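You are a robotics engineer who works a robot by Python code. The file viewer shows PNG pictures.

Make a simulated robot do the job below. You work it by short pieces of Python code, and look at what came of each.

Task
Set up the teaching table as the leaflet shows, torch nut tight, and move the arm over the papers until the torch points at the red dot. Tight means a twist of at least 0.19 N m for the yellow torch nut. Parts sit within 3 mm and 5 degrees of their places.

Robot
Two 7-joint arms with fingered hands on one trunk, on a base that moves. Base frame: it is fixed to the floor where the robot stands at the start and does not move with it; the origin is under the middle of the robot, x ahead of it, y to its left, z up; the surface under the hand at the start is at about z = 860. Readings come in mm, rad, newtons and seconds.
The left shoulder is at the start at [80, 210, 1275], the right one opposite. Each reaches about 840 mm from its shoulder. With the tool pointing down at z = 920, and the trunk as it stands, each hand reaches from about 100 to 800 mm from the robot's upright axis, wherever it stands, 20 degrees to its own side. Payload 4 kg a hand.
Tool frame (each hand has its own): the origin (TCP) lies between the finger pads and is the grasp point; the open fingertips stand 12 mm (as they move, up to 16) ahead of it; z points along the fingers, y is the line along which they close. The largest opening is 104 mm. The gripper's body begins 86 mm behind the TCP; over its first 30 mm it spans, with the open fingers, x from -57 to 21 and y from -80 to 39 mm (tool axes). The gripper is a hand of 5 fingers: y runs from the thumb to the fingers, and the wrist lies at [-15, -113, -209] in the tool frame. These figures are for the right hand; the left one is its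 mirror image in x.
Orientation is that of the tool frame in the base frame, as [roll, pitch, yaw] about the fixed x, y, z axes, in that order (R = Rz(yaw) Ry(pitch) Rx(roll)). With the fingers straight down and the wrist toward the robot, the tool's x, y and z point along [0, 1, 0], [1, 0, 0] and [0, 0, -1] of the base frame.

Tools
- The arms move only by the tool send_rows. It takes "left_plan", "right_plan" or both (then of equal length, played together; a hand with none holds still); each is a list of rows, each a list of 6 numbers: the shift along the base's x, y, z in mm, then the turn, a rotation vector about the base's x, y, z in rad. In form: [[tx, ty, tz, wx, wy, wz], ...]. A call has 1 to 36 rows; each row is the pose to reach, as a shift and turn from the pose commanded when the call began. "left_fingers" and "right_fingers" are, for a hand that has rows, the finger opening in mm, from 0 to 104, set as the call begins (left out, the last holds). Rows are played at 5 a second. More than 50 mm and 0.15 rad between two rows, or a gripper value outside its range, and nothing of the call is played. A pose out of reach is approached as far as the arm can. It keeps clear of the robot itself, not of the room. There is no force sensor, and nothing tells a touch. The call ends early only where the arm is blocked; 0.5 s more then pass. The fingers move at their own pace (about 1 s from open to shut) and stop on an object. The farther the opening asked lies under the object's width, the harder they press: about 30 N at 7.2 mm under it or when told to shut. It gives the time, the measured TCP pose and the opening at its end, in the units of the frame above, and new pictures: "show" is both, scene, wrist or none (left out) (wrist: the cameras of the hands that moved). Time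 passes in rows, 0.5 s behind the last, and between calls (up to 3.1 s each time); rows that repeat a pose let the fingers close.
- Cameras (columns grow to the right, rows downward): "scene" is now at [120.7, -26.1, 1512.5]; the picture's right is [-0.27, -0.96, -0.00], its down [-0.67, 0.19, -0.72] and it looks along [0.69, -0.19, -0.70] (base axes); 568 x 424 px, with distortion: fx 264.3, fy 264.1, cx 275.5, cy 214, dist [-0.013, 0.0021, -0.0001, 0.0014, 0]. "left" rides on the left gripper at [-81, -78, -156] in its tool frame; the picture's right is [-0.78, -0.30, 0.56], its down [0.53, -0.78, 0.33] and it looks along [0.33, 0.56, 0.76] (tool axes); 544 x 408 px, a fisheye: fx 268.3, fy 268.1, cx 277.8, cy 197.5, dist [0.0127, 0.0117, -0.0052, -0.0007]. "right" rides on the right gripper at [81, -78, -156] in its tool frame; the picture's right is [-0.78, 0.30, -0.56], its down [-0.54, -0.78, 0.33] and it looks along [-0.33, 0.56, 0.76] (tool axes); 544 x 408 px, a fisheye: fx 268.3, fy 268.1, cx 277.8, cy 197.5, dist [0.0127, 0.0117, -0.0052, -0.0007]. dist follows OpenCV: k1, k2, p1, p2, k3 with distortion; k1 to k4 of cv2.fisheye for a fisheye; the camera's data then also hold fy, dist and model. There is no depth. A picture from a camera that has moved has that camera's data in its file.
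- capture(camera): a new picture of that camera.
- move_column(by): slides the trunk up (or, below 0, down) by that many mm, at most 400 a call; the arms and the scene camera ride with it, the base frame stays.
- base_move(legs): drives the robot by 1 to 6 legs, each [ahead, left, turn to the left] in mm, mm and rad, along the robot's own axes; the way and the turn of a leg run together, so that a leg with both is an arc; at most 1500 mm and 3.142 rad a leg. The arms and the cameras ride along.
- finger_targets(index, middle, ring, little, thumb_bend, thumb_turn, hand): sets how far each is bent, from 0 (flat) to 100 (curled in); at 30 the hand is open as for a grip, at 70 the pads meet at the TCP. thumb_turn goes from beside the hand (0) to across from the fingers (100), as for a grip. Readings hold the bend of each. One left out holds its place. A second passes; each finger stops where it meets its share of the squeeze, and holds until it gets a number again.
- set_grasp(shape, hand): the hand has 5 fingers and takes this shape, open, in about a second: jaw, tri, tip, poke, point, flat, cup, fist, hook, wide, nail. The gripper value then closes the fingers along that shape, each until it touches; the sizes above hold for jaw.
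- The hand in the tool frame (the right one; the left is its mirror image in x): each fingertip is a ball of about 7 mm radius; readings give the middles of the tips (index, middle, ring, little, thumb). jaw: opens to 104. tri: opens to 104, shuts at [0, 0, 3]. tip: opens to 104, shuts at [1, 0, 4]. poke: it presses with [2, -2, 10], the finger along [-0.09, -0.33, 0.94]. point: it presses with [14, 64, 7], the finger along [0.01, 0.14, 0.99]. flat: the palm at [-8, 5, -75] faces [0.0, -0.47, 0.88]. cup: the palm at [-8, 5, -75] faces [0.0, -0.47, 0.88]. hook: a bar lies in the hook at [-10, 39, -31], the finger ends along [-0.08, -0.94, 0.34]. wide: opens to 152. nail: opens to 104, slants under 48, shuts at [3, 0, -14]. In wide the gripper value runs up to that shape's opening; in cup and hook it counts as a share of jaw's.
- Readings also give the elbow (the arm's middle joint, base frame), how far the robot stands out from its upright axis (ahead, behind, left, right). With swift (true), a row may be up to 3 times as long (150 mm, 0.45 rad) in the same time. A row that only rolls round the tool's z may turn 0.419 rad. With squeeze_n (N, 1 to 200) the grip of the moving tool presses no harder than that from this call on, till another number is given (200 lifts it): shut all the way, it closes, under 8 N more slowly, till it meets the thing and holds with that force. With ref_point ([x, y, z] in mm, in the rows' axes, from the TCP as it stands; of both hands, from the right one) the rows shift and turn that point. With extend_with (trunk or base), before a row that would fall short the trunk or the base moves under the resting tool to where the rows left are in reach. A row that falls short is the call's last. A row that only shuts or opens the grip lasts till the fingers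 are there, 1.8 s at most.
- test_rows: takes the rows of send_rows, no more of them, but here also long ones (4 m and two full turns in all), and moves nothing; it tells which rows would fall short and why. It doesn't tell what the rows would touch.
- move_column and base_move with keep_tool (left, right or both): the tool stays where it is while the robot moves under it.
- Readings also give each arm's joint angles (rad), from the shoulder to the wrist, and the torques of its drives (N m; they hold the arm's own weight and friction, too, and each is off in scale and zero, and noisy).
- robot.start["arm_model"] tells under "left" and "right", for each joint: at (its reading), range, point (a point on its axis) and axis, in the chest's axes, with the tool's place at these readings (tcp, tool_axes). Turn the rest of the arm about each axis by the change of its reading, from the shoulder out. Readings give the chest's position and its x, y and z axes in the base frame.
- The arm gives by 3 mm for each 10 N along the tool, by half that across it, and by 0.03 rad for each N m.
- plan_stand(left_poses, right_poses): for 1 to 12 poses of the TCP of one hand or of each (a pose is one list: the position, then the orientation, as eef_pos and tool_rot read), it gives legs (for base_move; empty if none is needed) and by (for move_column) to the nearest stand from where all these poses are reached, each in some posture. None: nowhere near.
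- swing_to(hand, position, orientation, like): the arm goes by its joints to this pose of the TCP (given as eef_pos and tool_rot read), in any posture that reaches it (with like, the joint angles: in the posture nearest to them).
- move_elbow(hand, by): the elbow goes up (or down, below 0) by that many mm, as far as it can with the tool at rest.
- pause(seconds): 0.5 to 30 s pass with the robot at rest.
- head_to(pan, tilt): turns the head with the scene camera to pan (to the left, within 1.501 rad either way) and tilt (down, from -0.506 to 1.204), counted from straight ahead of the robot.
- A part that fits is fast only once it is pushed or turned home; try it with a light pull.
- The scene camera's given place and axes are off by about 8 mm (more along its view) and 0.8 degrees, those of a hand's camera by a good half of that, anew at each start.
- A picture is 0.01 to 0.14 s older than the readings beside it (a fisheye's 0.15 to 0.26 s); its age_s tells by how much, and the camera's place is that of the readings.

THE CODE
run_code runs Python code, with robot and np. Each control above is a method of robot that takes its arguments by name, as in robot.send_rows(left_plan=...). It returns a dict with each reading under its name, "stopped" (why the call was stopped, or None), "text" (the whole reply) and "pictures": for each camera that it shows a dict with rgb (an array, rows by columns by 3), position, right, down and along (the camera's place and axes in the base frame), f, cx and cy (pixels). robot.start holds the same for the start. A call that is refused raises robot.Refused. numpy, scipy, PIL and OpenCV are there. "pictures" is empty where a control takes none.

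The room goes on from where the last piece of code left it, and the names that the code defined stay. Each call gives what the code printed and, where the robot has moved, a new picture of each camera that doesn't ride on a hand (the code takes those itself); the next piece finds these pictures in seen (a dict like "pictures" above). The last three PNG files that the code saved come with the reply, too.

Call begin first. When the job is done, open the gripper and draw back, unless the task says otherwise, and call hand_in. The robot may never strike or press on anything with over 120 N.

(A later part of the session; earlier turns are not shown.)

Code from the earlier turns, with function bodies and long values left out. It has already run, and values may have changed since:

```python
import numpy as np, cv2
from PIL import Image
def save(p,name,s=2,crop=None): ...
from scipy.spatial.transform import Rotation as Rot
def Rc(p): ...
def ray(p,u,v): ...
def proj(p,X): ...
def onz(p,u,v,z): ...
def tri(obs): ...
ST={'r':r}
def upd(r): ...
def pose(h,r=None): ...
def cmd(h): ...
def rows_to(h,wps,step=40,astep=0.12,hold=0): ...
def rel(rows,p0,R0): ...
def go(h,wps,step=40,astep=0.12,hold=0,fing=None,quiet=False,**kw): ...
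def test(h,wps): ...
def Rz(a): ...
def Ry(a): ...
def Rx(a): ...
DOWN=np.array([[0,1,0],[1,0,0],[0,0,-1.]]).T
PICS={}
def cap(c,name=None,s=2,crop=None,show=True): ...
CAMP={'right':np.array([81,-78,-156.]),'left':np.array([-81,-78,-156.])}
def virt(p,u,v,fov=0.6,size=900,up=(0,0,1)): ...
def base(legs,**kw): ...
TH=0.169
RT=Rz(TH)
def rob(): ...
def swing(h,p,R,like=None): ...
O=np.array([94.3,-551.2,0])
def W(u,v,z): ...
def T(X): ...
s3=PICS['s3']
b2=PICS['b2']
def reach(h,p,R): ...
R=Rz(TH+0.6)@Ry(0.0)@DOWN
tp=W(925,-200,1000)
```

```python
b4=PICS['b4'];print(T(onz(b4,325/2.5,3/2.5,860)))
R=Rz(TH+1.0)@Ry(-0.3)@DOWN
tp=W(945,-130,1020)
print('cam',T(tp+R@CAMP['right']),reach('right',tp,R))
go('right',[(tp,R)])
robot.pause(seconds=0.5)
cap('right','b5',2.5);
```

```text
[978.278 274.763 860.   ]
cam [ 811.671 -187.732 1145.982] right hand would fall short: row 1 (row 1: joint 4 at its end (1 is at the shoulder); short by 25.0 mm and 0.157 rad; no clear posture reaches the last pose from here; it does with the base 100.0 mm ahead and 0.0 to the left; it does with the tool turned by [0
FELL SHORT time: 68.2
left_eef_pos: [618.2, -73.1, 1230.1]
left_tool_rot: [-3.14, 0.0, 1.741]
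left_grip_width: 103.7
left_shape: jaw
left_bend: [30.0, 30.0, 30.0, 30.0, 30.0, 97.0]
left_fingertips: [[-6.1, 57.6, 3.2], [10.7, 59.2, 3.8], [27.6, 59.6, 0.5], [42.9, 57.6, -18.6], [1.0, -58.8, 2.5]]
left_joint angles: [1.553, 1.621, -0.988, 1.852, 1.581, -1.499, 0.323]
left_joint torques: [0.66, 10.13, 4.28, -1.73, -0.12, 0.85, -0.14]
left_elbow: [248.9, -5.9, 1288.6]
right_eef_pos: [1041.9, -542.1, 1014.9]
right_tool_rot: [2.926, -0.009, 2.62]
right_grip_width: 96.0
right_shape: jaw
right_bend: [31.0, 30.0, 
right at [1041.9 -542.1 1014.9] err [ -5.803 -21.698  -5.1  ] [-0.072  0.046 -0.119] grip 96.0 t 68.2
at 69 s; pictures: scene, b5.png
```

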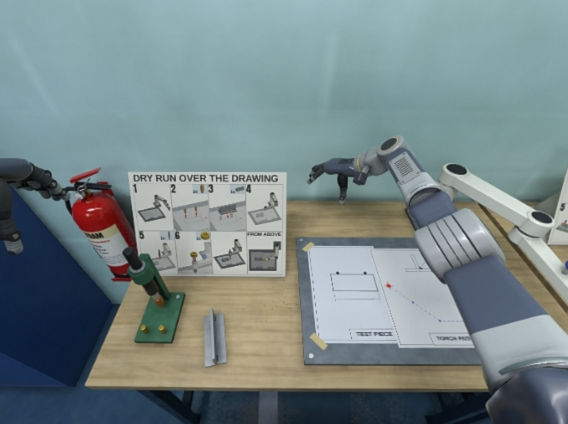

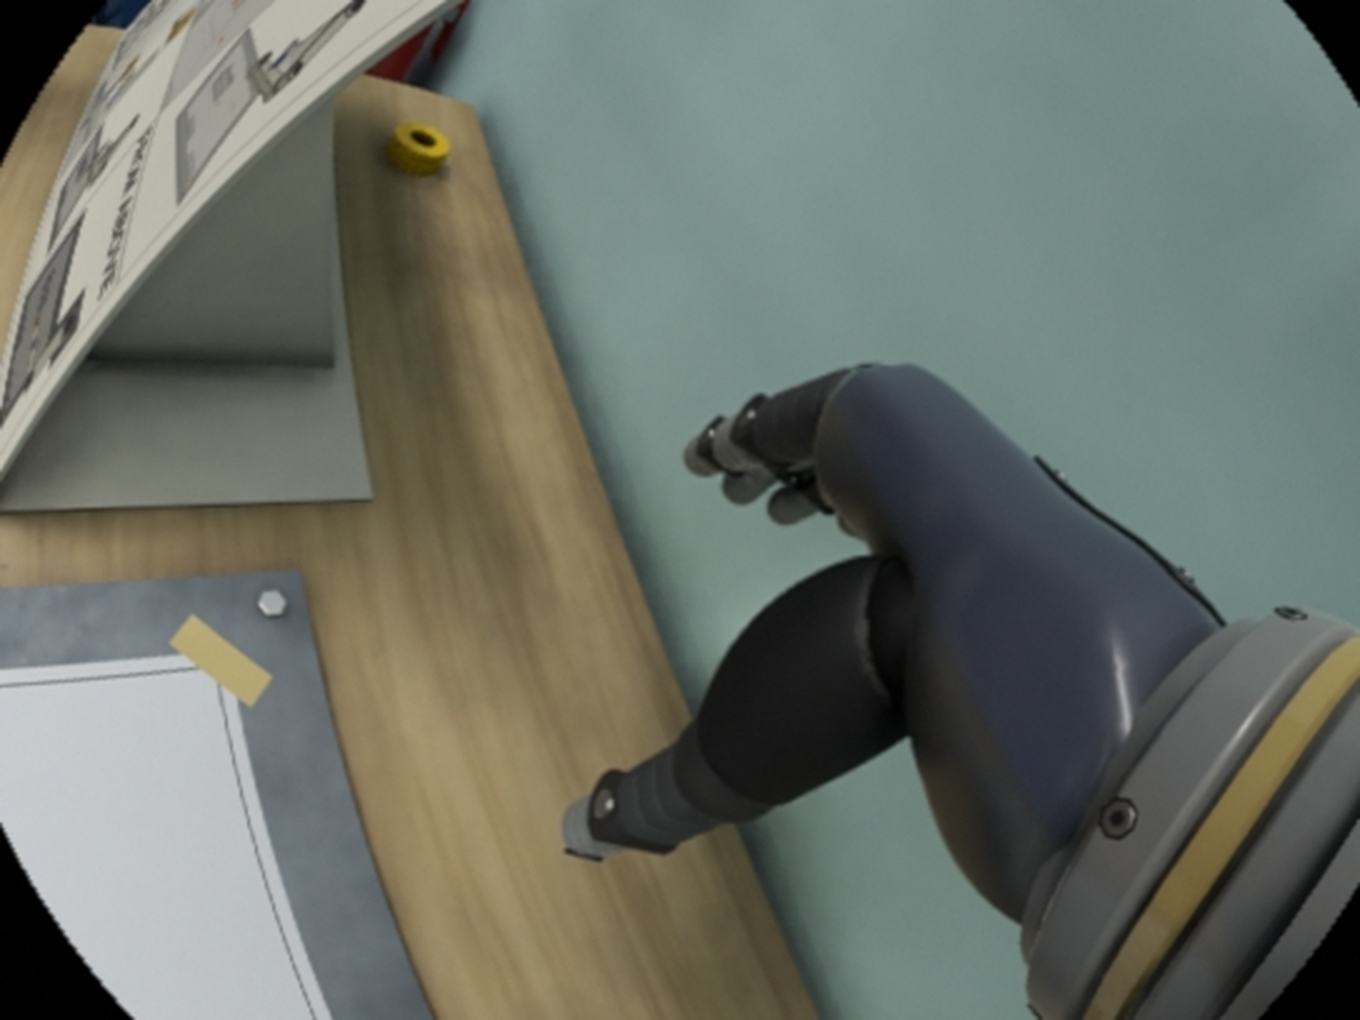

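```python
b5=PICS['b5'];print('nut',T(onz(b5,420/2.5,152/2.5,872)),'corner',T(onz(b5,475/2.5,103/2.5,860)))
def ok(h,p,R): return reach(h,p,R).startswith('every')
go('right',[(W(850,-250,1080),Rz(TH+0.4)@DOWN)])
CAL={'right':[],'left':[]}
views=[((790,-400,1020),0.4,0,0),((740,-400,1020),0.0,0,0),((720,-420,960),0.3,0.1,0),((700,-380,1080),0.7,0,0.2),((720,-330,980),0.9,0,0),((660,-430,1000),0.5,-0.3,0),((700,-450,1060),-0.3,0,0),((700,-400,960),-0.3,0,0.3),((680,-400,1100),0.1,0.25,0.2),((700,-330,940),0.2,-0.2,0.2)]
for i,(tp,yaw,pit,rol) in enumerate(views):
    R=Rz(TH+yaw)@Ry(pit)@Rx(rol)@DOWN
    if not ok('right',W(*tp),R): print(i,'skip');continue
    go('right',(W(*tp),R),quiet=True); upd(robot.pause(seconds=0.8))
    CAL['right'].append(cap('right'))
def mont(ims,name,cols=4,s=0.8):
    ims=[np.asarray(Image.fromarray(i).resize((int(i.shape[1]*s),int(i.shape[0]*s)),Image.LANCZOS)) for i in ims]
    while len(ims)%cols: ims.append(np.zeros_like(ims[0]))
    Image.fromarray(np.vstack([np.hstack(ims[i:i+cols]) for i in range(0,len(ims),cols)])).save(name)
mont([p['rgb'] for p in CAL['right']],'m.png')
print(ST['r']['time'])
```

```text
nut [975.568 274.35  872.   ] corner [1055.222  410.112  860.   ]
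right at [ 975.7 -654.2 1080.3] err [1.46  0.471 0.3  ] [ 0.003  0.008 -0.004] grip 96.0 t 73.0
97.5
at 97 s; pictures: scene, m.png
```

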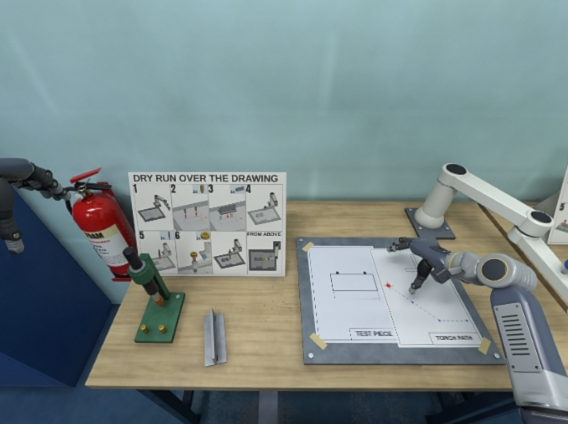

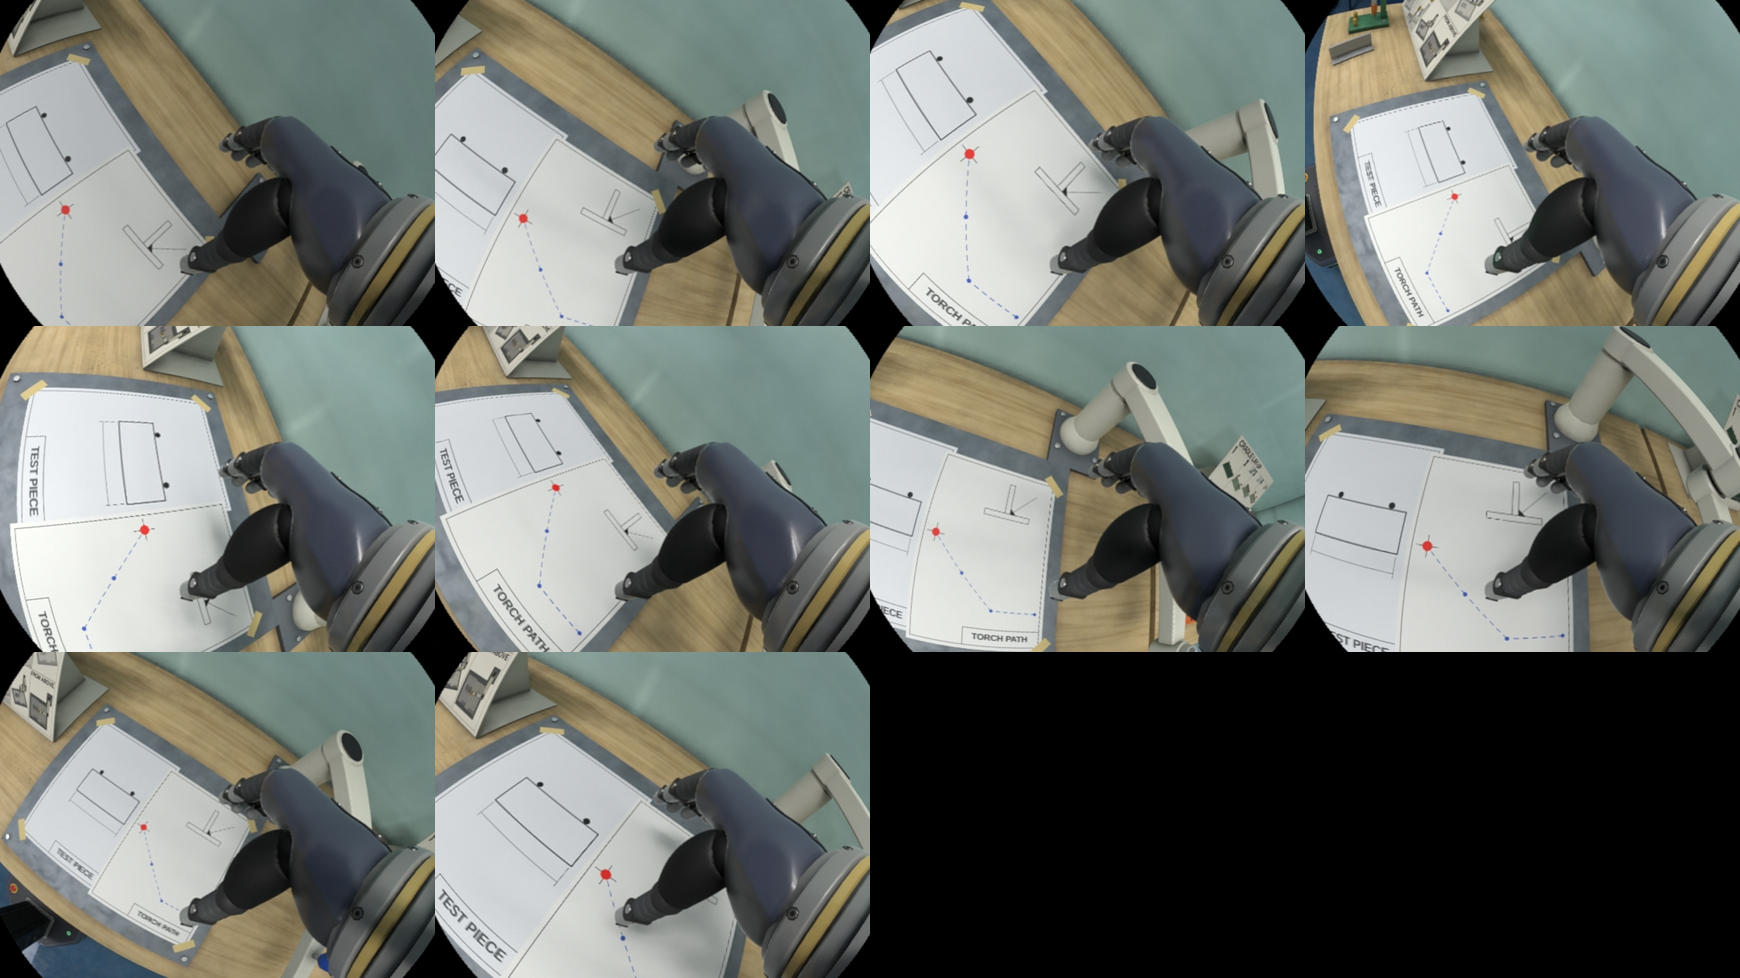

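```python
from scipy.optimize import least_squares
from scipy import ndimage as ndi
def ortho(p,z,u0,u1,v0,v1,res=0.5):
    us=np.arange(u1,u0,-res);vs=np.arange(v1,v0,-res)
    U,V=np.meshgrid(us,vs,indexing='ij')
    X=O+np.stack([U,V,np.full_like(U,z)],-1)@RT.T
    m=proj(p,X).astype(np.float32)
    return cv2.remap(p['rgb'],m[...,0],m[...,1],cv2.INTER_CUBIC),U,V
ims=[ortho(p,868,480,900,-540,-40,1.0)[0] for p in CAL['right']]
mont(ims,'m.png',4,0.9)
c=CAL['right'][2]
for n,uv in dict(red=(969-870,154),b1=(966-870,217),b2=(969-870,281),b3=(1016-870,317),h1=(939-870,59),h2=(970-870,100)).items(): print(n,T(onz(c,uv[0]/.8,uv[1]/.8,868)))
```

```text
red [ 682.046 -306.846  868.   ]
b1 [ 631.323 -357.976  868.   ]
b2 [ 579.815 -409.069  868.   ]
b3 [ 579.591 -479.666  868.   ]
h1 [ 724.728 -169.676  868.   ]
h2 [ 725.417 -250.865  868.   ]
at 97 s; pictures: m.png
```

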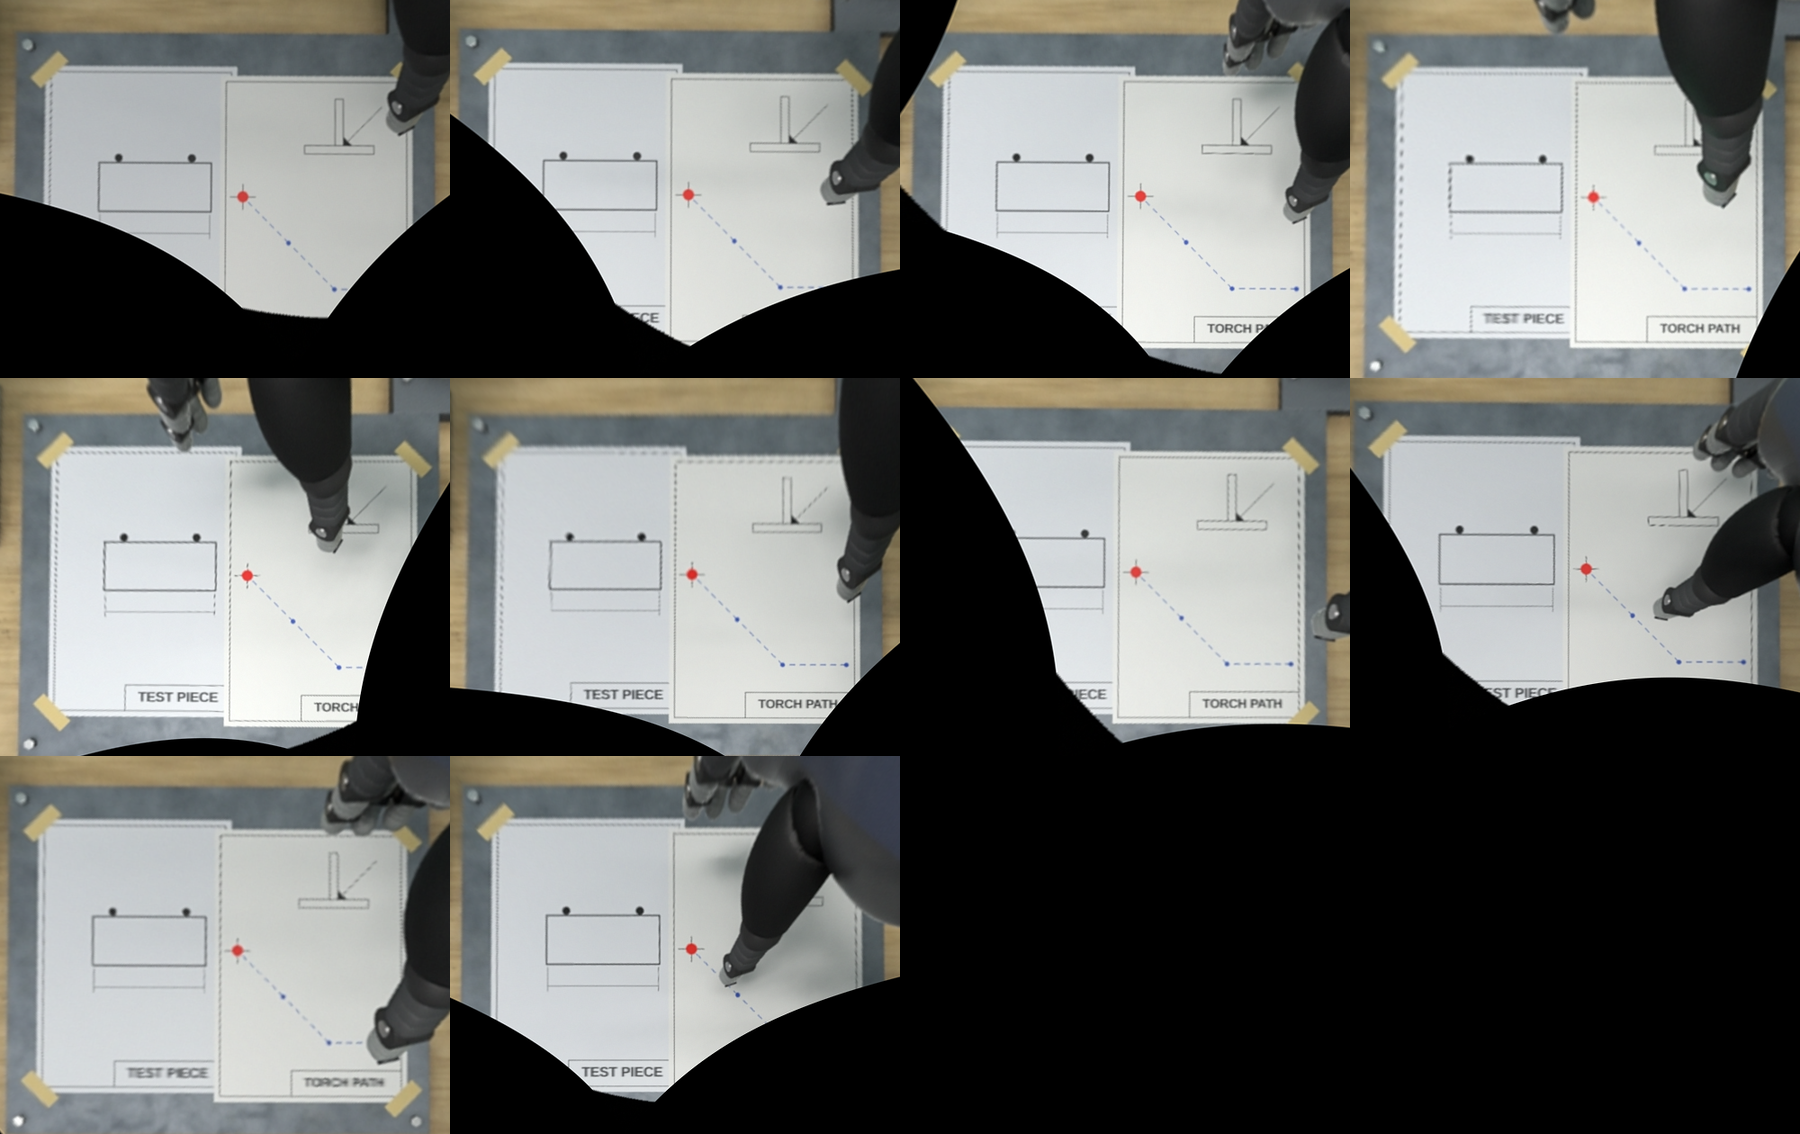

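```python
FE=dict(red=(682,-306.8),b1=(631.3,-358),b2=(579.8,-409),b3=(579.6,-479.7),h1=(724.7,-169.7),h2=(725.4,-250.9),c1=(720,-147),c2=(720,-272),c3=(665,-147),c4=(665,-272),weld=(741,-420),t1=(790,-415))
def gray(im): return im.astype(np.float32)@np.array([.4,.5,.1],np.float32)
def match(p,ref,uv,uvg,z,zref,hs=11,sr=16,res=0.25):
    t=gray(ortho(ref,zref,uv[0]-hs,uv[0]+hs,uv[1]-hs,uv[1]+hs,res)[0])
    im,U,V=ortho(p,z,uvg[0]-hs-sr,uvg[0]+hs+sr,uvg[1]-hs-sr,uvg[1]+hs+sr,res)
    c=cv2.matchTemplate(gray(im),t,cv2.TM_CCOEFF_NORMED)
    i,j=np.unravel_index(c.argmax(),c.shape)
    if min(i,j)==0 or i==c.shape[0]-1 or j==c.shape[1]-1: return None,0
    di=.5*(c[i-1,j]-c[i+1,j])/(c[i-1,j]-2*c[i,j]+c[i+1,j]);dj=.5*(c[i,j-1]-c[i,j+1])/(c[i,j-1]-2*c[i,j]+c[i,j+1])
    u=uvg[0]+sr-(i+di)*res;v=uvg[1]+sr-(j+dj)*res
    return proj(p,W(u,v,z)),c[i,j]
REF=dict(CAL['right'][2])
def getobs(pics,guess,z):
    ob=[]
    for k,p in enumerate(pics):
        for n,uv in FE.items():
            px,sc=match(p,REF,uv,guess[n][:2],z,868)
            if sc>0.88: ob.append((k,n,px))
    return ob
CORR={'right':np.zeros(6),'left':np.zeros(6),'scene':np.zeros(6)}
def fix(p,c=None):
    c=CORR[p['cam']] if c is None else c
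    raw=p.get('raw') or (p['position'].copy(),Rc(p))
    q=dict(p);q['raw']=raw
    q['position']=raw[0]+raw[1]@c[:3]
    R=raw[1]@Rot.from_rotvec(c[3:]).as_matrix()
    q['right'],q['down'],q['along']=R.T
    return q
ob=getobs(CAL['right'],FE,868);print(len(ob))
names=list(FE)
def res(x,det=False):
    ps=[fix(p,x[:6]) for p in CAL['right']];P=x[7:].reshape(-1,2)
    e=np.array([proj(ps[k],W(*P[names.index(n)],x[6]))-px for k,n,px in ob])
    return e if det else np.r_[e.ravel(),x[:3]/20]
x0=np.r_[np.zeros(6),868,np.array(list(FE.values())).ravel()]
s=least_squares(res,x0,loss='soft_l1',f_scale=0.5,x_scale='jac')
e=res(s.x,True);print(s.x[:7],np.degrees(s.x[3:6]),'rms',np.sqrt((e**2).mean()))
for k in range(10): print(k,np.array([ee for ee,o in zip(e,ob) if o[0]==k]).mean(0),np.array([ee for ee,o in zip(e,ob) if o[0]==k]).std(0))
print(dict(zip(names,s.x[7:].reshape(-1,2))))
J=s.jac;print('sd',np.sqrt(np.diag(np.linalg.inv(J.T@J)))[:9]*0.4)
```

```text
92
[  7.436  -2.41    5.75   -0.003   0.011   0.008 873.266] [-0.169  0.622  0.45 ] rms 0.5216667511961542
0 [-1.023  0.176] [0.124 0.074]
1 [0.305 0.464] [0.289 0.407]
2 [ 0.064 -0.234] [0.284 0.352]
3 [-0.09   0.271] [0.096 0.2  ]
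4 [ 1.088 -0.345] [0.104 0.059]
5 [-0.05   0.287] [0.215 0.23 ]
6 [ 0.291 -1.184] [0.107 0.091]
7 [ 0.179 -0.055] [0.391 0.153]
8 [-0.193  0.108] [0.064 0.143]
9 [-0.6   -0.057] [0.409 0.069]
{'red': array([ 692.464, -313.342]), 'b1': array([ 642.074, -363.172]), 'b2': array([ 591.007, -412.608]), 'b3': array([ 590.317, -481.586]), 'h1': array([ 735.946, -178.784]), 'h2': array([ 735.782, -258.649]), 'c1': array([ 731.589, -156.484]), 'c2': array([ 730.237, -279.335]), 'c3': array([ 677.23 , -156.573]), 'c4': array([ 676.068, -278.984]), 'weld': array([ 749.798, -425.463]), 't1': array([ 798.628, -421.245])}
sd [0.449 0.441 0.431 0.001 0.001 0.001 0.414 0.267 0.278]
at 97 s; pictures: none, as the robot has not moved
```

```python
for p in CAL['right'][:4]:
    t,R=p['tcp'];print((p['position']-t)@R,Rot.from_matrix(R.T@Rc(p)).as_rotvec())
def BA(pics,ob,P0,z0,c0,fixP=False,sp=0.35,sa=0.002):
    n=len(pics)
    def pv(p,c,d):
        q=fix(p,c);t=p['tcp'][0];Rd=Rot.from_rotvec(d[3:]).as_matrix()
        q['position']=t+Rd@(q['position']-t)+d[:3];q['right'],q['down'],q['along']=(Rd@Rc(q)).T;return q
    K=np.array([o[0] for o in ob]);I=np.array([names.index(o[1]) for o in ob]);PX=np.array([o[2] for o in ob])
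    def res(x,det=False):
        P=x[7:7+2*len(names)].reshape(-1,2);D=x[7+2*len(names):].reshape(-1,6)
        X=O+np.c_[P,np.full(len(P),x[6])]@RT.T
        e=np.zeros_like(PX)
        for k,p in enumerate(pics): e[K==k]=proj(pv(p,x[:6],D[k]),X[I[K==k]])-PX[K==k]
        if det: return e,D
        return np.r_[e.ravel()/0.12,x[:3]/6,x[3:6]/0.008,(D/np.array([sp]*3+[sa]*3)).ravel()]
    x0=np.r_[c0,z0,P0.ravel(),np.zeros(6*n)]
    s=least_squares(res,x0,loss='soft_l1',f_scale=2,x_scale='jac')
    e,D=res(s.x,True);J=s.jac
    print('corr',s.x[:3],np.degrees(s.x[3:6]),'z',s.x[6],'rms',np.sqrt((e**2).mean()),'D sd',D.std(0)*[1,1,1,1e3,1e3,1e3])
    print('sd',np.sqrt(np.diag(np.linalg.inv(J.T@J)))[:9])
    return s.x[:6],s.x[6],s.x[7:7+2*len(names)].reshape(-1,2)
c,zp,P=BA(CAL['right'],ob,s.x[7:].reshape(-1,2),873,s.x[:6]);print(P)
CORR['right']=c
from PIL import ImageDraw
def draw(p,pts,name,s=3,crop=None,lines=(),ret=False):
    crop=crop or (0,0,p['rgb'].shape[1],p['rgb'].shape[0])
    im=Image.fromarray(p['rgb']).crop(crop);im=im.resize((int(im.width*s),int(im.height*s)),Image.BICUBIC);d=ImageDraw.Draw(im)
    f=lambda X:(proj(p,X)-np.array(crop[:2])+0.5)*s
    for X in pts:
        x,y=f(X);d.line([x-4,y,x+4,y],fill=(0,255,0));d.line([x,y-4,x,y+4],fill=(0,255,0))
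    for L in lines:
        col=(255,0,255)
        if isinstance(L,tuple): L,col=L
        d.line([tuple(a) for a in f(np.array(L))],fill=col)
    if ret: return np.asarray(im)
    im.save(name)
def sphere(p,X,r):
    d=X-p['position'];d/=np.linalg.norm(d);a=np.cross(d,[0.1,0.2,1]);a/=np.linalg.norm(a);b=np.cross(d,a)
    t=np.linspace(0,2*np.pi,30)[:,None];return X+r*(np.cos(t)*a+np.sin(t)*b)
def tips(h):
    t,R=pose(h);return t+np.array(ST['r'][h+'_fingertips'])@R.T
p=CAL['right'][-1];q=fix(p)
draw(q,tips('right'),'d.png',7,(200,140,360,360),[sphere(q,X,7) for X in tips('right')]+[(q['position']+sphere(p,X,7)@Rc(p)@Rc(q).T-p['position']@Rc(p)@Rc(q).T,(255,255,0)) for X in tips('right')])
```

```text
[  78.227  -76.963 -155.704] [-0.677  0.671  2.508]
[  80.805  -77.71  -157.696] [-0.671  0.672  2.507]
[  80.898  -78.266 -154.722] [-0.674  0.67   2.507]
[  80.448  -78.627 -155.8  ] [-0.674  0.674  2.506]
corr [ 5.928 -0.935  5.76 ] [0.065 0.794 0.47 ] z 873.7055553353788 rms 0.04045903327951561 D sd [0.535 0.292 0.6   1.019 1.542 0.94 ]
sd [0.7   0.643 0.854 0.002 0.002 0.002 0.937 0.457 0.49 ]
[[ 692.007 -313.383]
 [ 641.925 -363.08 ]
 [ 591.3   -412.257]
 [ 590.458 -481.195]
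 [ 735.142 -179.282]
 [ 735.163 -258.856]
 [ 730.759 -157.095]
 [ 729.651 -279.47 ]
 [ 676.76  -157.069]
 [ 675.657 -279.181]
 [ 749.208 -425.026]
 [ 797.666 -420.518]]
at 97 s; pictures: d.png
```

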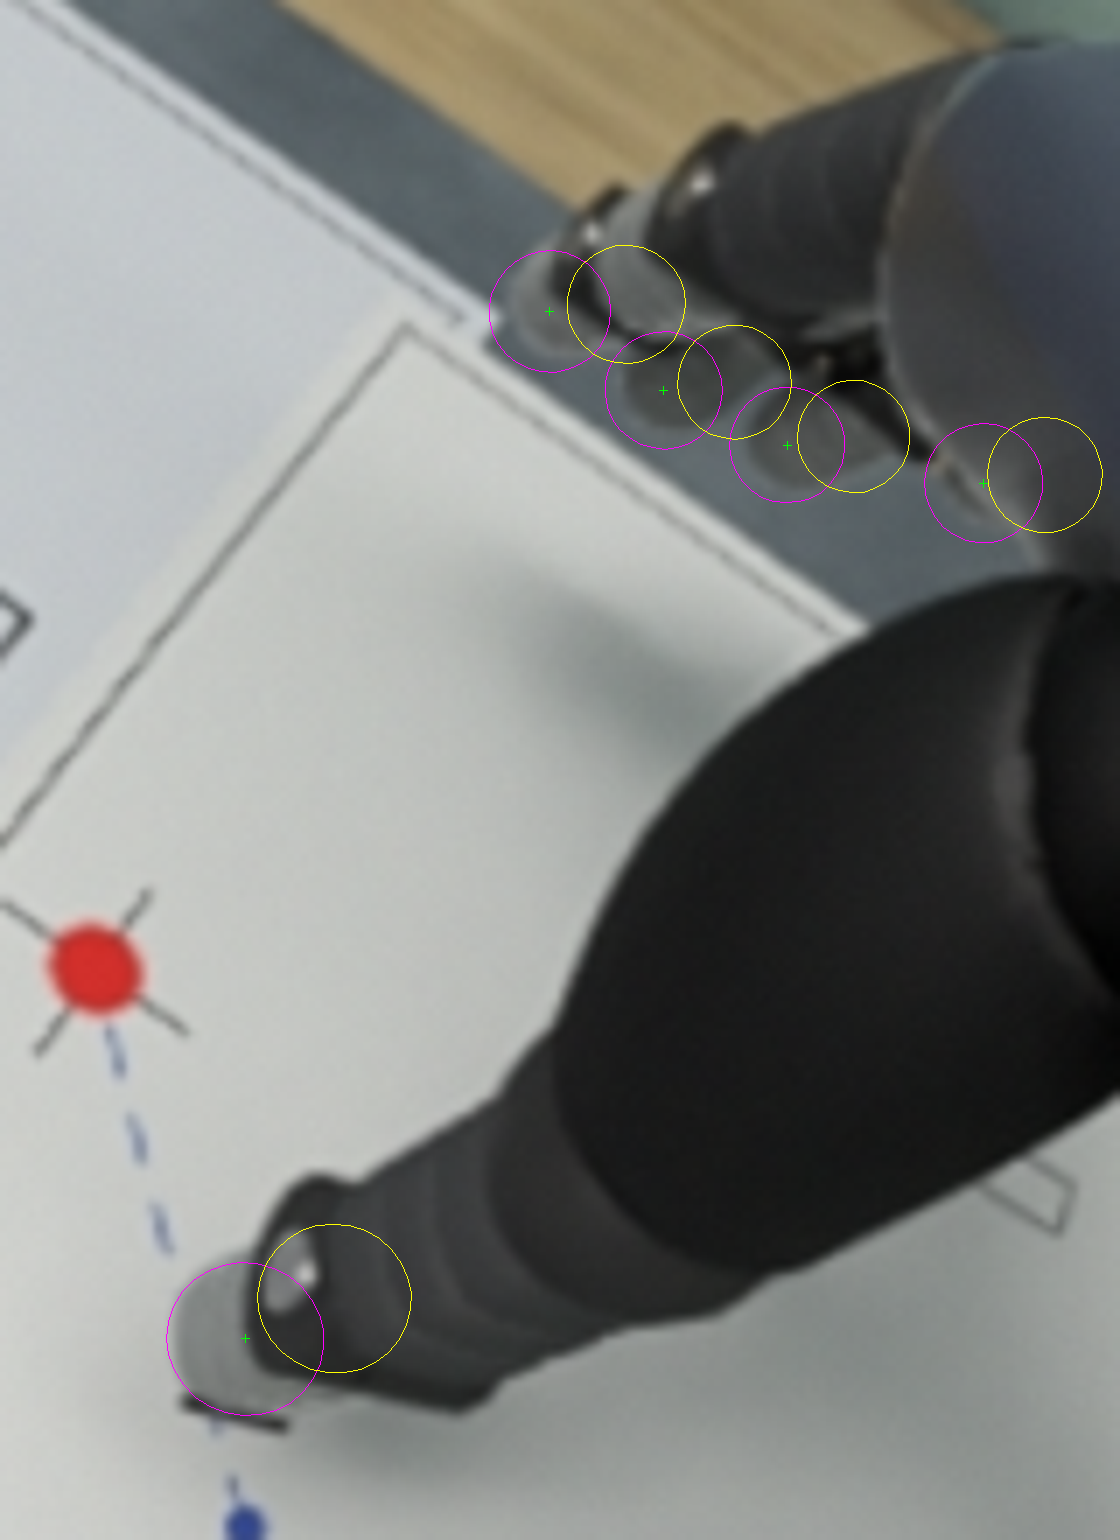

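```python
print('right_eef_pos' in robot.capture(camera='right'))
MR={}
MR['right']=Rot.from_matrix([p['tcp'][1].T@Rc(p) for p in CAL['right']]).mean().as_matrix()
def fromtcp(p,w=1.0):
    q=dict(p);t,R=p['tcp'];h=p['cam']
    pos=t+R@CAMP[h];Rm=R@MR[h]
    q['position']=w*pos+(1-w)*p['position']
    Rm=Rot.from_matrix([Rm,Rc(p)]).mean(weights=[w,1-w]).as_matrix()
    q['right'],q['down'],q['along']=Rm.T;return q
for w in (1.0,0.5):
    BA([fromtcp(p,w) for p in CAL['right']],ob,P,873,c)
```

```text
False
corr [ 3.859 -0.89   5.776] [0.097 0.779 0.092] z 872.157067684356 rms 0.03835784009002609 D sd [0.464 0.524 0.304 1.033 1.31  0.957]
sd [0.699 0.655 0.879 0.002 0.002 0.002 1.002 0.492 0.499]
corr [ 4.882 -0.842  5.747] [0.092 0.79  0.276] z 872.8038021969792 rms 0.03618324644099565 D sd [0.161 0.288 0.282 0.837 0.504 0.73 ]
sd [0.647 0.588 0.793 0.002 0.002 0.002 0.891 0.43  0.425]
at 99 s; pictures: none, as the robot has not moved
```

```python
c,zp,P=BA([fromtcp(p,.5) for p in CAL['right']],ob,P,873,c);CORR['right']=c;PR0=P.copy();ZP=zp
def park(h,z=1200):
    o,Rr=rob();sg=1 if h=='left' else -1
    p,R=cmd(h)
    go(h,[(np.r_[p[:2],max(p[2],z-60)],R),(o+Rr@[330,sg*380,z],Rr@DOWN)])
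park('right')
print(T(pose('left')[0]))
go('left',[(W(540,200,1230),Rz(TH-0.2)@DOWN),(W(600,-50,1150),Rz(TH-0.5)@DOWN)])
views=[((640,-100,1050),-0.6,0,0),((620,-130,980),-0.4,0,0),((680,-170,960),-0.8,0,0),((660,-160,1080),-0.9,0,-0.2),((680,-220,980),-1.1,0,0),((620,-120,1000),-0.5,-0.3,0),((640,-170,1060),-0.1,0,0),((640,-180,960),-0.1,0,-0.3),((600,-150,1100),-0.3,0.25,-0.2),((680,-200,940),-0.4,-0.2,-0.2)]
for i,(tp,yaw,pit,rol) in enumerate(views):
    R=Rz(TH+yaw)@Ry(pit)@Rx(rol)@DOWN
    if not ok('left',W(*tp),R): print(i,'skip');continue
    go('left',(W(*tp),R),quiet=True); upd(robot.pause(seconds=0.8))
    CAL['left'].append(cap('left'))
mont([p['rgb'] for p in CAL['left']],'m.png')
```

```text
corr [ 4.882 -0.842  5.747] [0.092 0.79  0.276] z 872.8038021969792 rms 0.03618324644099565 D sd [0.161 0.288 0.282 0.837 0.504 0.73 ]
sd [0.647 0.588 0.793 0.002 0.002 0.002 0.891 0.43  0.425]
right at [ 667.  -837.5 1202.2] err [0.863 0.149 2.2  ] [-0.     0.002  0.   ] grip 96.0 t 104.5
[ 597.765  381.391 1230.4  ]
left at [ 695.6 -499.8 1148.8] err [ 1.438 -0.23  -1.2  ] [-0.005  0.003 -0.002] grip 103.7 t 108.0
at 130 s; pictures: scene, m.png
```

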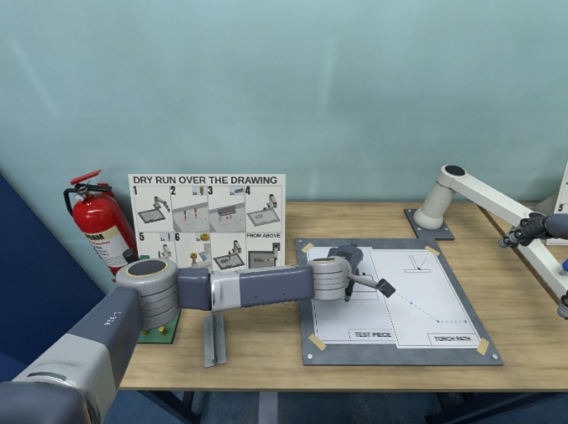

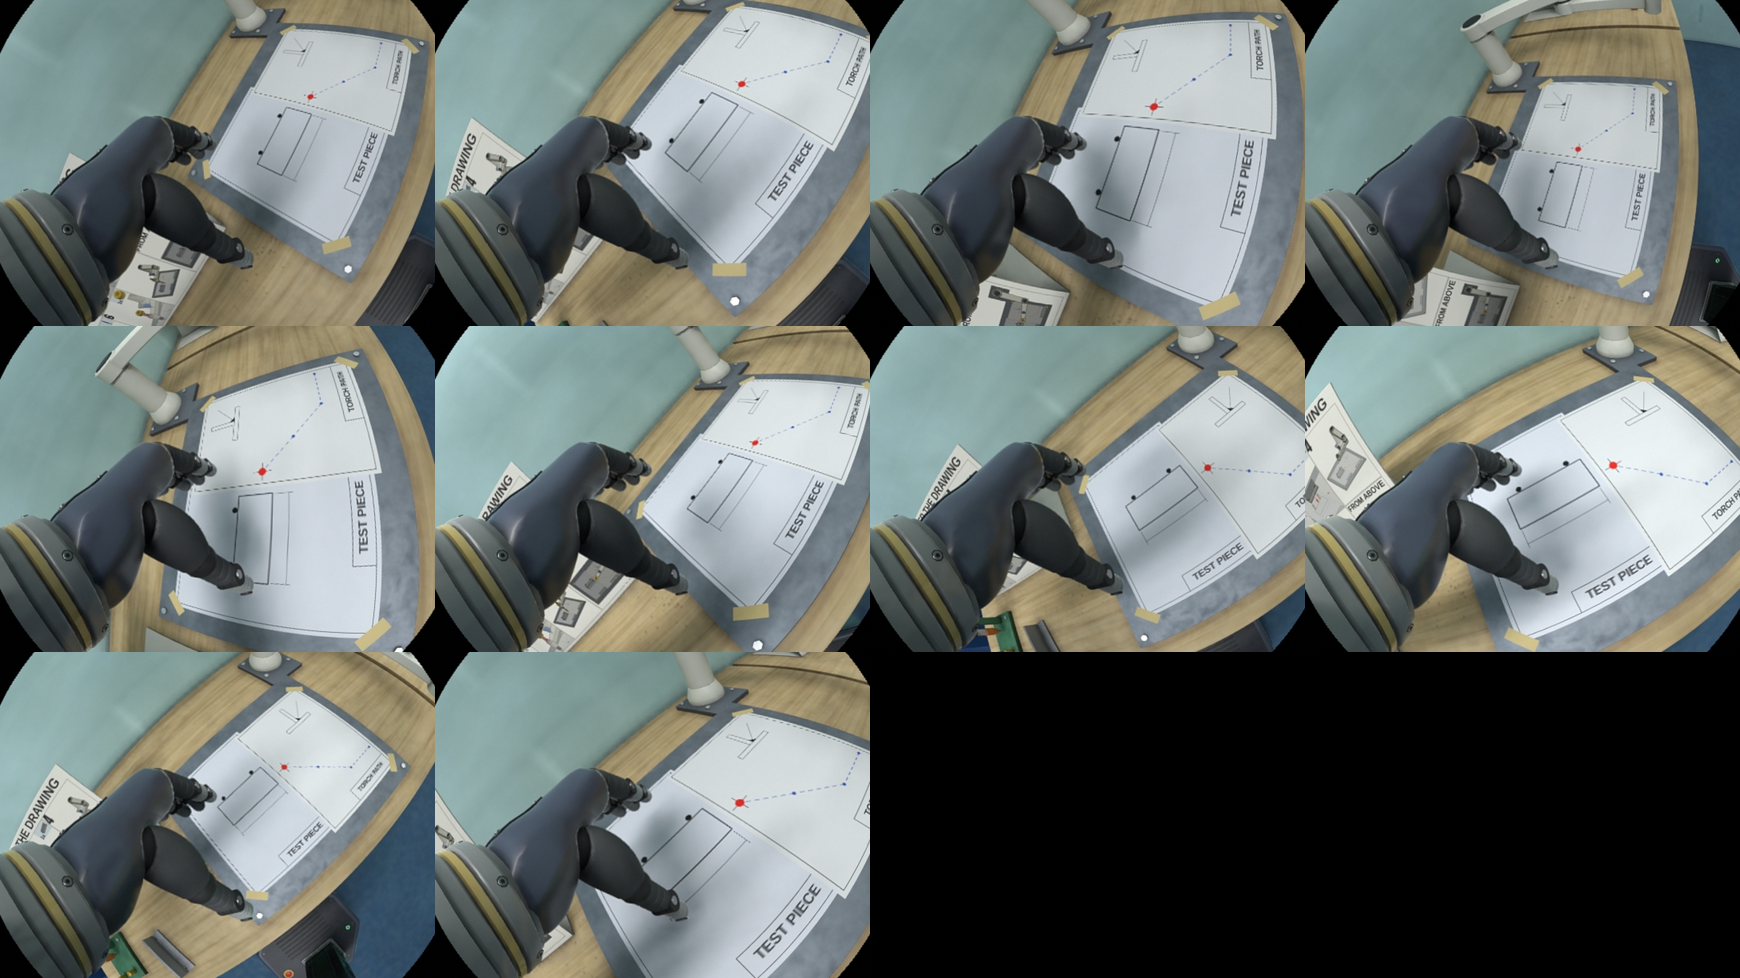

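```python
print(T(ST['r']['left_elbow']))
MR['left']=Rot.from_matrix([p['tcp'][1].T@Rc(p) for p in CAL['left']]).mean().as_matrix()
obR=ob
LP=[fromtcp(p,.5) for p in CAL['left']];RP=[fromtcp(p,.5) for p in CAL['right']]
obL=getobs(LP,dict(zip(names,PR0)),872.5);print(len(obL))
cl,zl,PLf=BA(LP,obL,PR0,872.5,np.zeros(6));print(PLf-PR0)
CORR['left']=cl
obL=getobs([fix(p) for p in LP],dict(zip(names,PLf)),zl);print(len(obL))
def pv(p,c,d):
    q=fix(p,c);t=p['tcp'][0];Rd=Rot.from_rotvec(d[3:]).as_matrix()
    q['position']=t+Rd@(q['position']-t)+d[:3];q['right'],q['down'],q['along']=(Rd@Rc(q)).T;return q
allp=RP+LP;allo=obR+[(k+len(RP),n,px) for k,n,px in obL]
K=np.array([o[0] for o in allo]);I=np.array([names.index(o[1]) for o in allo]);PX=np.array([o[2] for o in allo])
def res2(x,det=False):
    P=x[13:37].reshape(-1,2);D=x[37:].reshape(-1,6)
    X=O+np.c_[P,np.full(len(P),x[12])]@RT.T
    e=np.zeros_like(PX)
    for k,p in enumerate(allp): e[K==k]=proj(pv(p,x[:6] if p['cam']=='right' else x[6:12],D[k]),X[I[K==k]])-PX[K==k]
    if det: return e,D
    return np.r_[e.ravel()/0.1,x[:3]/6,x[3:6]/0.008,x[6:9]/6,x[9:12]/0.008,(D/np.array([.3]*3+[.001]*3)).ravel()]
s=least_squares(res2,np.r_[CORR['right'],cl,872.5,PR0.ravel(),np.zeros(6*len(allp))],loss='soft_l1',f_scale=2,x_scale='jac')
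e,D=res2(s.x,True);print(s.x[:3],np.degrees(s.x[3:6]),s.x[6:9],np.degrees(s.x[9:12]),s.x[12],np.sqrt((e**2).mean()),D.std(0)*[1,1,1,1e3,1e3,1e3],D[:10].mean(0),D[10:].mean(0))
CORR['right']=s.x[:6].copy();CORR['left']=s.x[6:12].copy();ZP=s.x[12];FP=dict(zip(names,s.x[13:37].reshape(-1,2)));print(FP)
q=fix(LP[-1])
draw(q,tips('left'),'d.png',6,(190,140,350,360),[sphere(q,X,7) for X in tips('left')])
```

```text
[ 520.984  209.05  1144.8  ]
89
corr [1.817 2.11  0.711] [-0.181  0.488  0.056] z 870.0108664682839 rms 0.0384560572928904 D sd [0.189 0.212 0.212 1.538 0.851 0.673]
Traceback (most recent call last):
  File "code24", line 7, in <module>
    cl,zl,PLf=BA(LP,obL,PR0,872.5,np.zeros(6));print(PLf-PR0)
              ~~^^^^^^^^^^^^^^^^^^^^^^^^^^^^^^
  File "code21", line 21, in BA
    print('sd',np.sqrt(np.diag(np.linalg.inv(J.T@J)))[:9])
                               ~~~~~~~~~~~~~^^^^^^^
numpy.linalg.LinAlgError: Singular matrix
at 130 s; pictures: none, as the robot has not moved
```

```python
cl=np.r_[1.817,2.11,0.711,np.radians([-0.181,0.488,0.056])]
CORR['left']=cl
obL=getobs([fix(p) for p in LP],dict(zip(names,PR0)),871);print(len(obL))
def pv(p,c,d):
    q=fix(p,c);t=p['tcp'][0];Rd=Rot.from_rotvec(d[3:]).as_matrix()
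    q['position']=t+Rd@(q['position']-t)+d[:3];q['right'],q['down'],q['along']=(Rd@Rc(q)).T;return q
allp=RP+LP;allo=obR+[(k+len(RP),n,px) for k,n,px in obL]
K=np.array([o[0] for o in allo]);I=np.array([names.index(o[1]) for o in allo]);PX=np.array([o[2] for o in allo])
def res2(x,det=False):
    P=x[13:37].reshape(-1,2);D=x[37:].reshape(-1,6)
    X=O+np.c_[P,np.full(len(P),x[12])]@RT.T
    e=np.zeros_like(PX)
    for k,p in enumerate(allp): e[K==k]=proj(pv(p,x[:6] if p['cam']=='right' else x[6:12],D[k]),X[I[K==k]])-PX[K==k]
    if det: return e,D
    return np.r_[e.ravel()/0.1,x[:3]/6,x[3:6]/0.008,x[6:9]/6,x[9:12]/0.008,(D/np.array([.3]*3+[.001]*3)).ravel()]
s=least_squares(res2,np.r_[CORR['right'],cl,872.5,PR0.ravel(),np.zeros(6*len(allp))],loss='soft_l1',f_scale=2,x_scale='jac')
e,D=res2(s.x,True);print(s.x[:3],np.degrees(s.x[3:6]),s.x[6:9],np.degrees(s.x[9:12]),s.x[12],np.sqrt((e**2).mean()),D.std(0)*[1,1,1,1e3,1e3,1e3],D[:10].mean(0),D[10:].mean(0))
CORR['right']=s.x[:6].copy();CORR['left']=s.x[6:12].copy();ZP=s.x[12];FP=dict(zip(names,s.x[13:37].reshape(-1,2)));print(FP)
q=fix(LP[-1])
draw(q,tips('left'),'d.png',6,(190,140,350,360),[sphere(q,X,7) for X in tips('left')])
```

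```text
90
[ 3.856 -0.056  5.667] [0.153 0.753 0.24 ] [0.975 0.765 0.247] [-0.26   0.429 -0.018] 871.4480549613153 0.19024209468017717 [0.293 0.494 0.276 0.662 0.366 0.529] [-0.075  0.088 -0.024  0.     0.     0.   ] [ 0.097  0.047  0.027 -0.    -0.    -0.   ]
{'red': array([ 690.352, -312.314]), 'b1': array([ 640.355, -362.383]), 'b2': array([ 589.734, -411.97 ]), 'b3': array([ 588.609, -481.397]), 'h1': array([ 733.002, -177.673]), 'h2': array([ 733.421, -257.442]), 'c1': array([ 728.491, -155.444]), 'c2': array([ 727.984, -278.127]), 'c3': array([ 674.332, -155.646]), 'c4': array([ 673.832, -278.074]), 'weld': array([ 748.244, -424.107]), 't1': array([ 796.9  , -419.405])}
at 130 s; pictures: d.png
```

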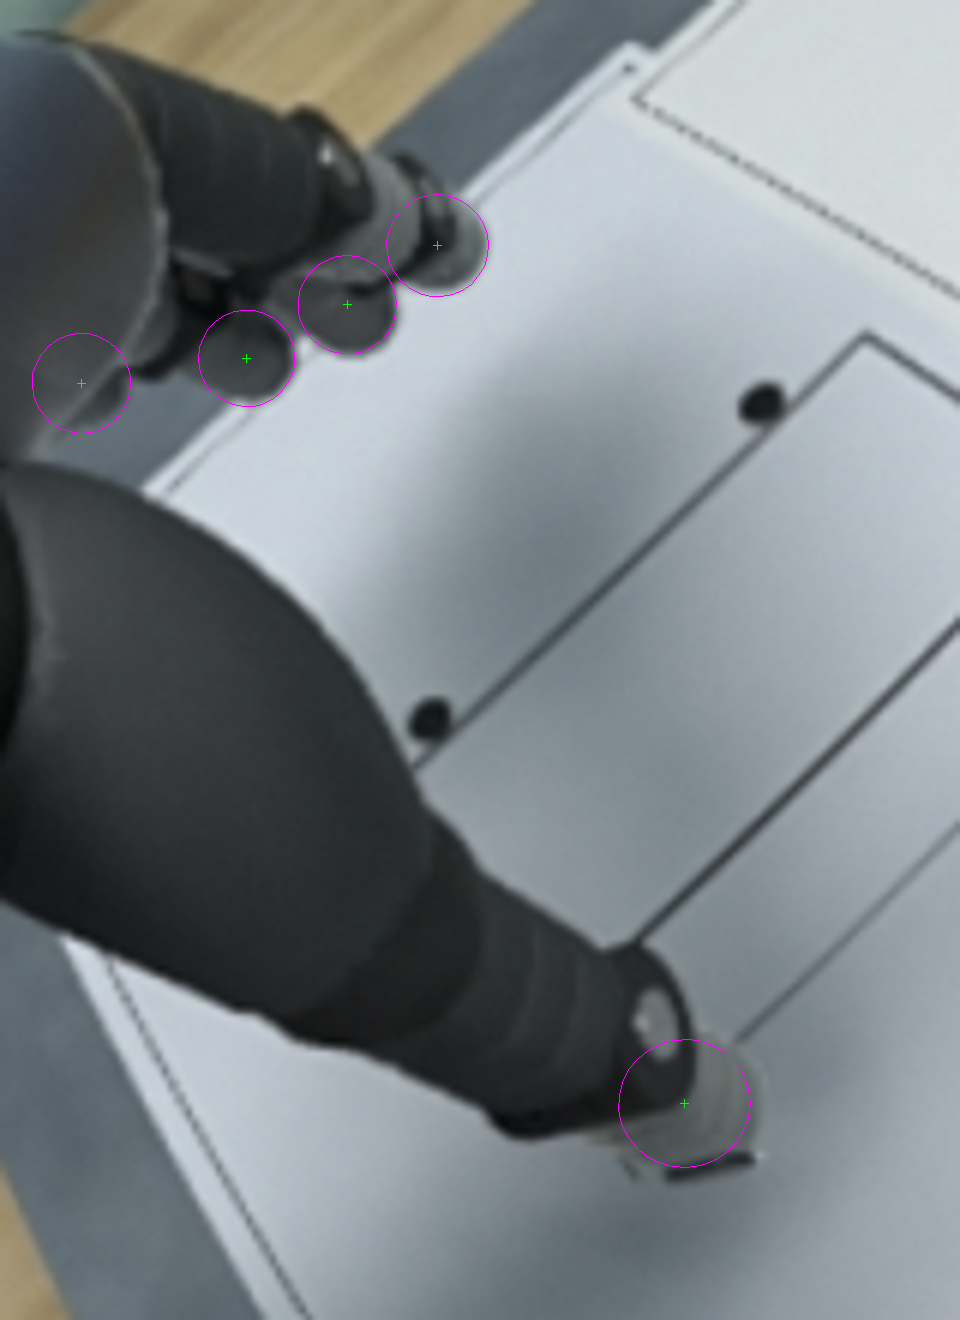

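```python
_cap=cap
def cap(c,name=None,s=2,crop=None,show=True,wait=0.6):
    if wait: upd(robot.pause(seconds=wait))
    p=_cap(c)
    if c!='scene': p=fromtcp(p,.5); p['tips']=tips(c)
    p=fix(p)
    if name:
        PICS[name]=p
        if show: save(p,name+'.png',s,crop)
    return p
go('left',[(W(620,-150,1150),Rz(TH-0.4)@DOWN),(W(560,0,1230),Rz(TH-0.2)@DOWN)])
park('left',1230)
print('cab',T(onz(s3,374/2.5,755/2.5,0)),T(onz(s3,466/2.5,624/2.5,0)),T(onz(PICS['s5'],658/2,535/2,0)),T(onz(PICS['s5'],870/2,708/2,0)))
X,e=tri([(s3,503/2.5,322/2.5),(fix(b2),390/2,235/2)]);print('ext',T(X),e)
X,e=tri([(s3,520/2.5,555/2.5),(fix(b2),565/2,402/2)]);print('ext bottom',T(X),e)
print('leg',T(onz(s3,583/2.5,902/2.5,0)))
print(T(rob()[0]),ST['r']['stands out'])
```

```text
left at [ 645.8 -453.5 1229.4] err [-0.522  3.51  -0.6  ] [-0.002 -0.005  0.   ] grip 103.8 t 135.2
left at [ 531.7  -84.  1230.4] err [-1.367  5.39   0.4  ] [-0.006 -0.006  0.001] grip 103.8 t 137.8
cab [ 672.148 1024.53     0.   ] [1111.994 1026.002    0.   ] [ 642.199 1902.799    0.   ] [1097.298 1044.93     0.   ]
ext [ 932.931  572.364 1076.649] [array([-0.1,  2.3]), array([-2.2, -2.2])]
ext bottom [866.186 604.316 636.638] [array([-2. ,  1.5]), array([ 0.1, -3.3])]
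leg [517.156 386.477   0.   ]
[182.859  -0.869   0.   ] [412.0, 270.0, 557.0, 551.0]
at 138 s; pictures: scene
```

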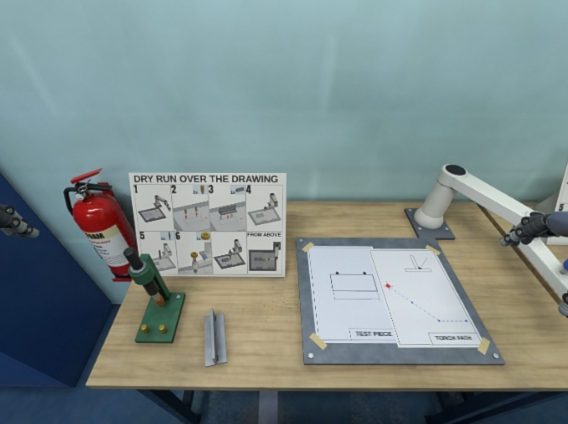

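```python
def drive(u,v,a=0.0,first=None):
    legs=[];o,Rr=rob();ang=ST['r']['robot x, y, heading'][2]
    if abs(TH+a-ang)>0.02 and first=='turn':
        legs.append([0,0,TH+a-ang]);Rr=Rz(TH+a);ang=TH+a
    d=(W(u,v,0)-o)@Rr
    legs.append([float(d[0]),float(d[1]),0])
    if abs(TH+a-ang)>0.02: legs.append([0,0,TH+a-ang])
    r=base(legs);print('T',T(rob()[0]));return r
drive(90,200)
upd(robot.head_to(pan=0,tilt=0.9))
V=[]
for i,(tp,yaw,pit) in enumerate([((520,120,1050),0.5,0),((520,150,960),0.8,0),((490,240,960),0.7,-0.2)]):
    R=Rz(TH+yaw)@Ry(pit)@DOWN
    if not ok('right',W(*tp),R): print(i,'skip');continue
    go('right',(W(*tp),R),fing=50)
    V.append(cap('right','v%d'%i,2))
```

```text
base [148.4, -333.2, 0.171] out [411.0, 270.0, 559.0, 550.0] t 142.0
T [ 89.996 205.795   0.   ]
right at [ 587.6 -343.1 1049.8] err [ 0.892  2.347 -0.2  ] [-0.  0.  0.] grip 49.6 t 145.4
right at [ 584.7 -315.2  959.6] err [ 3.038  0.675 -0.4  ] [-0.004 -0.002  0.   ] grip 49.6 t 147.0
right at [ 538.7 -231.3  960.6] err [1.748 0.903 0.6  ] [ 0.002 -0.    -0.005] grip 49.6 t 148.7
at 149 s; pictures: scene, v0.png, v1.png, v2.png
```

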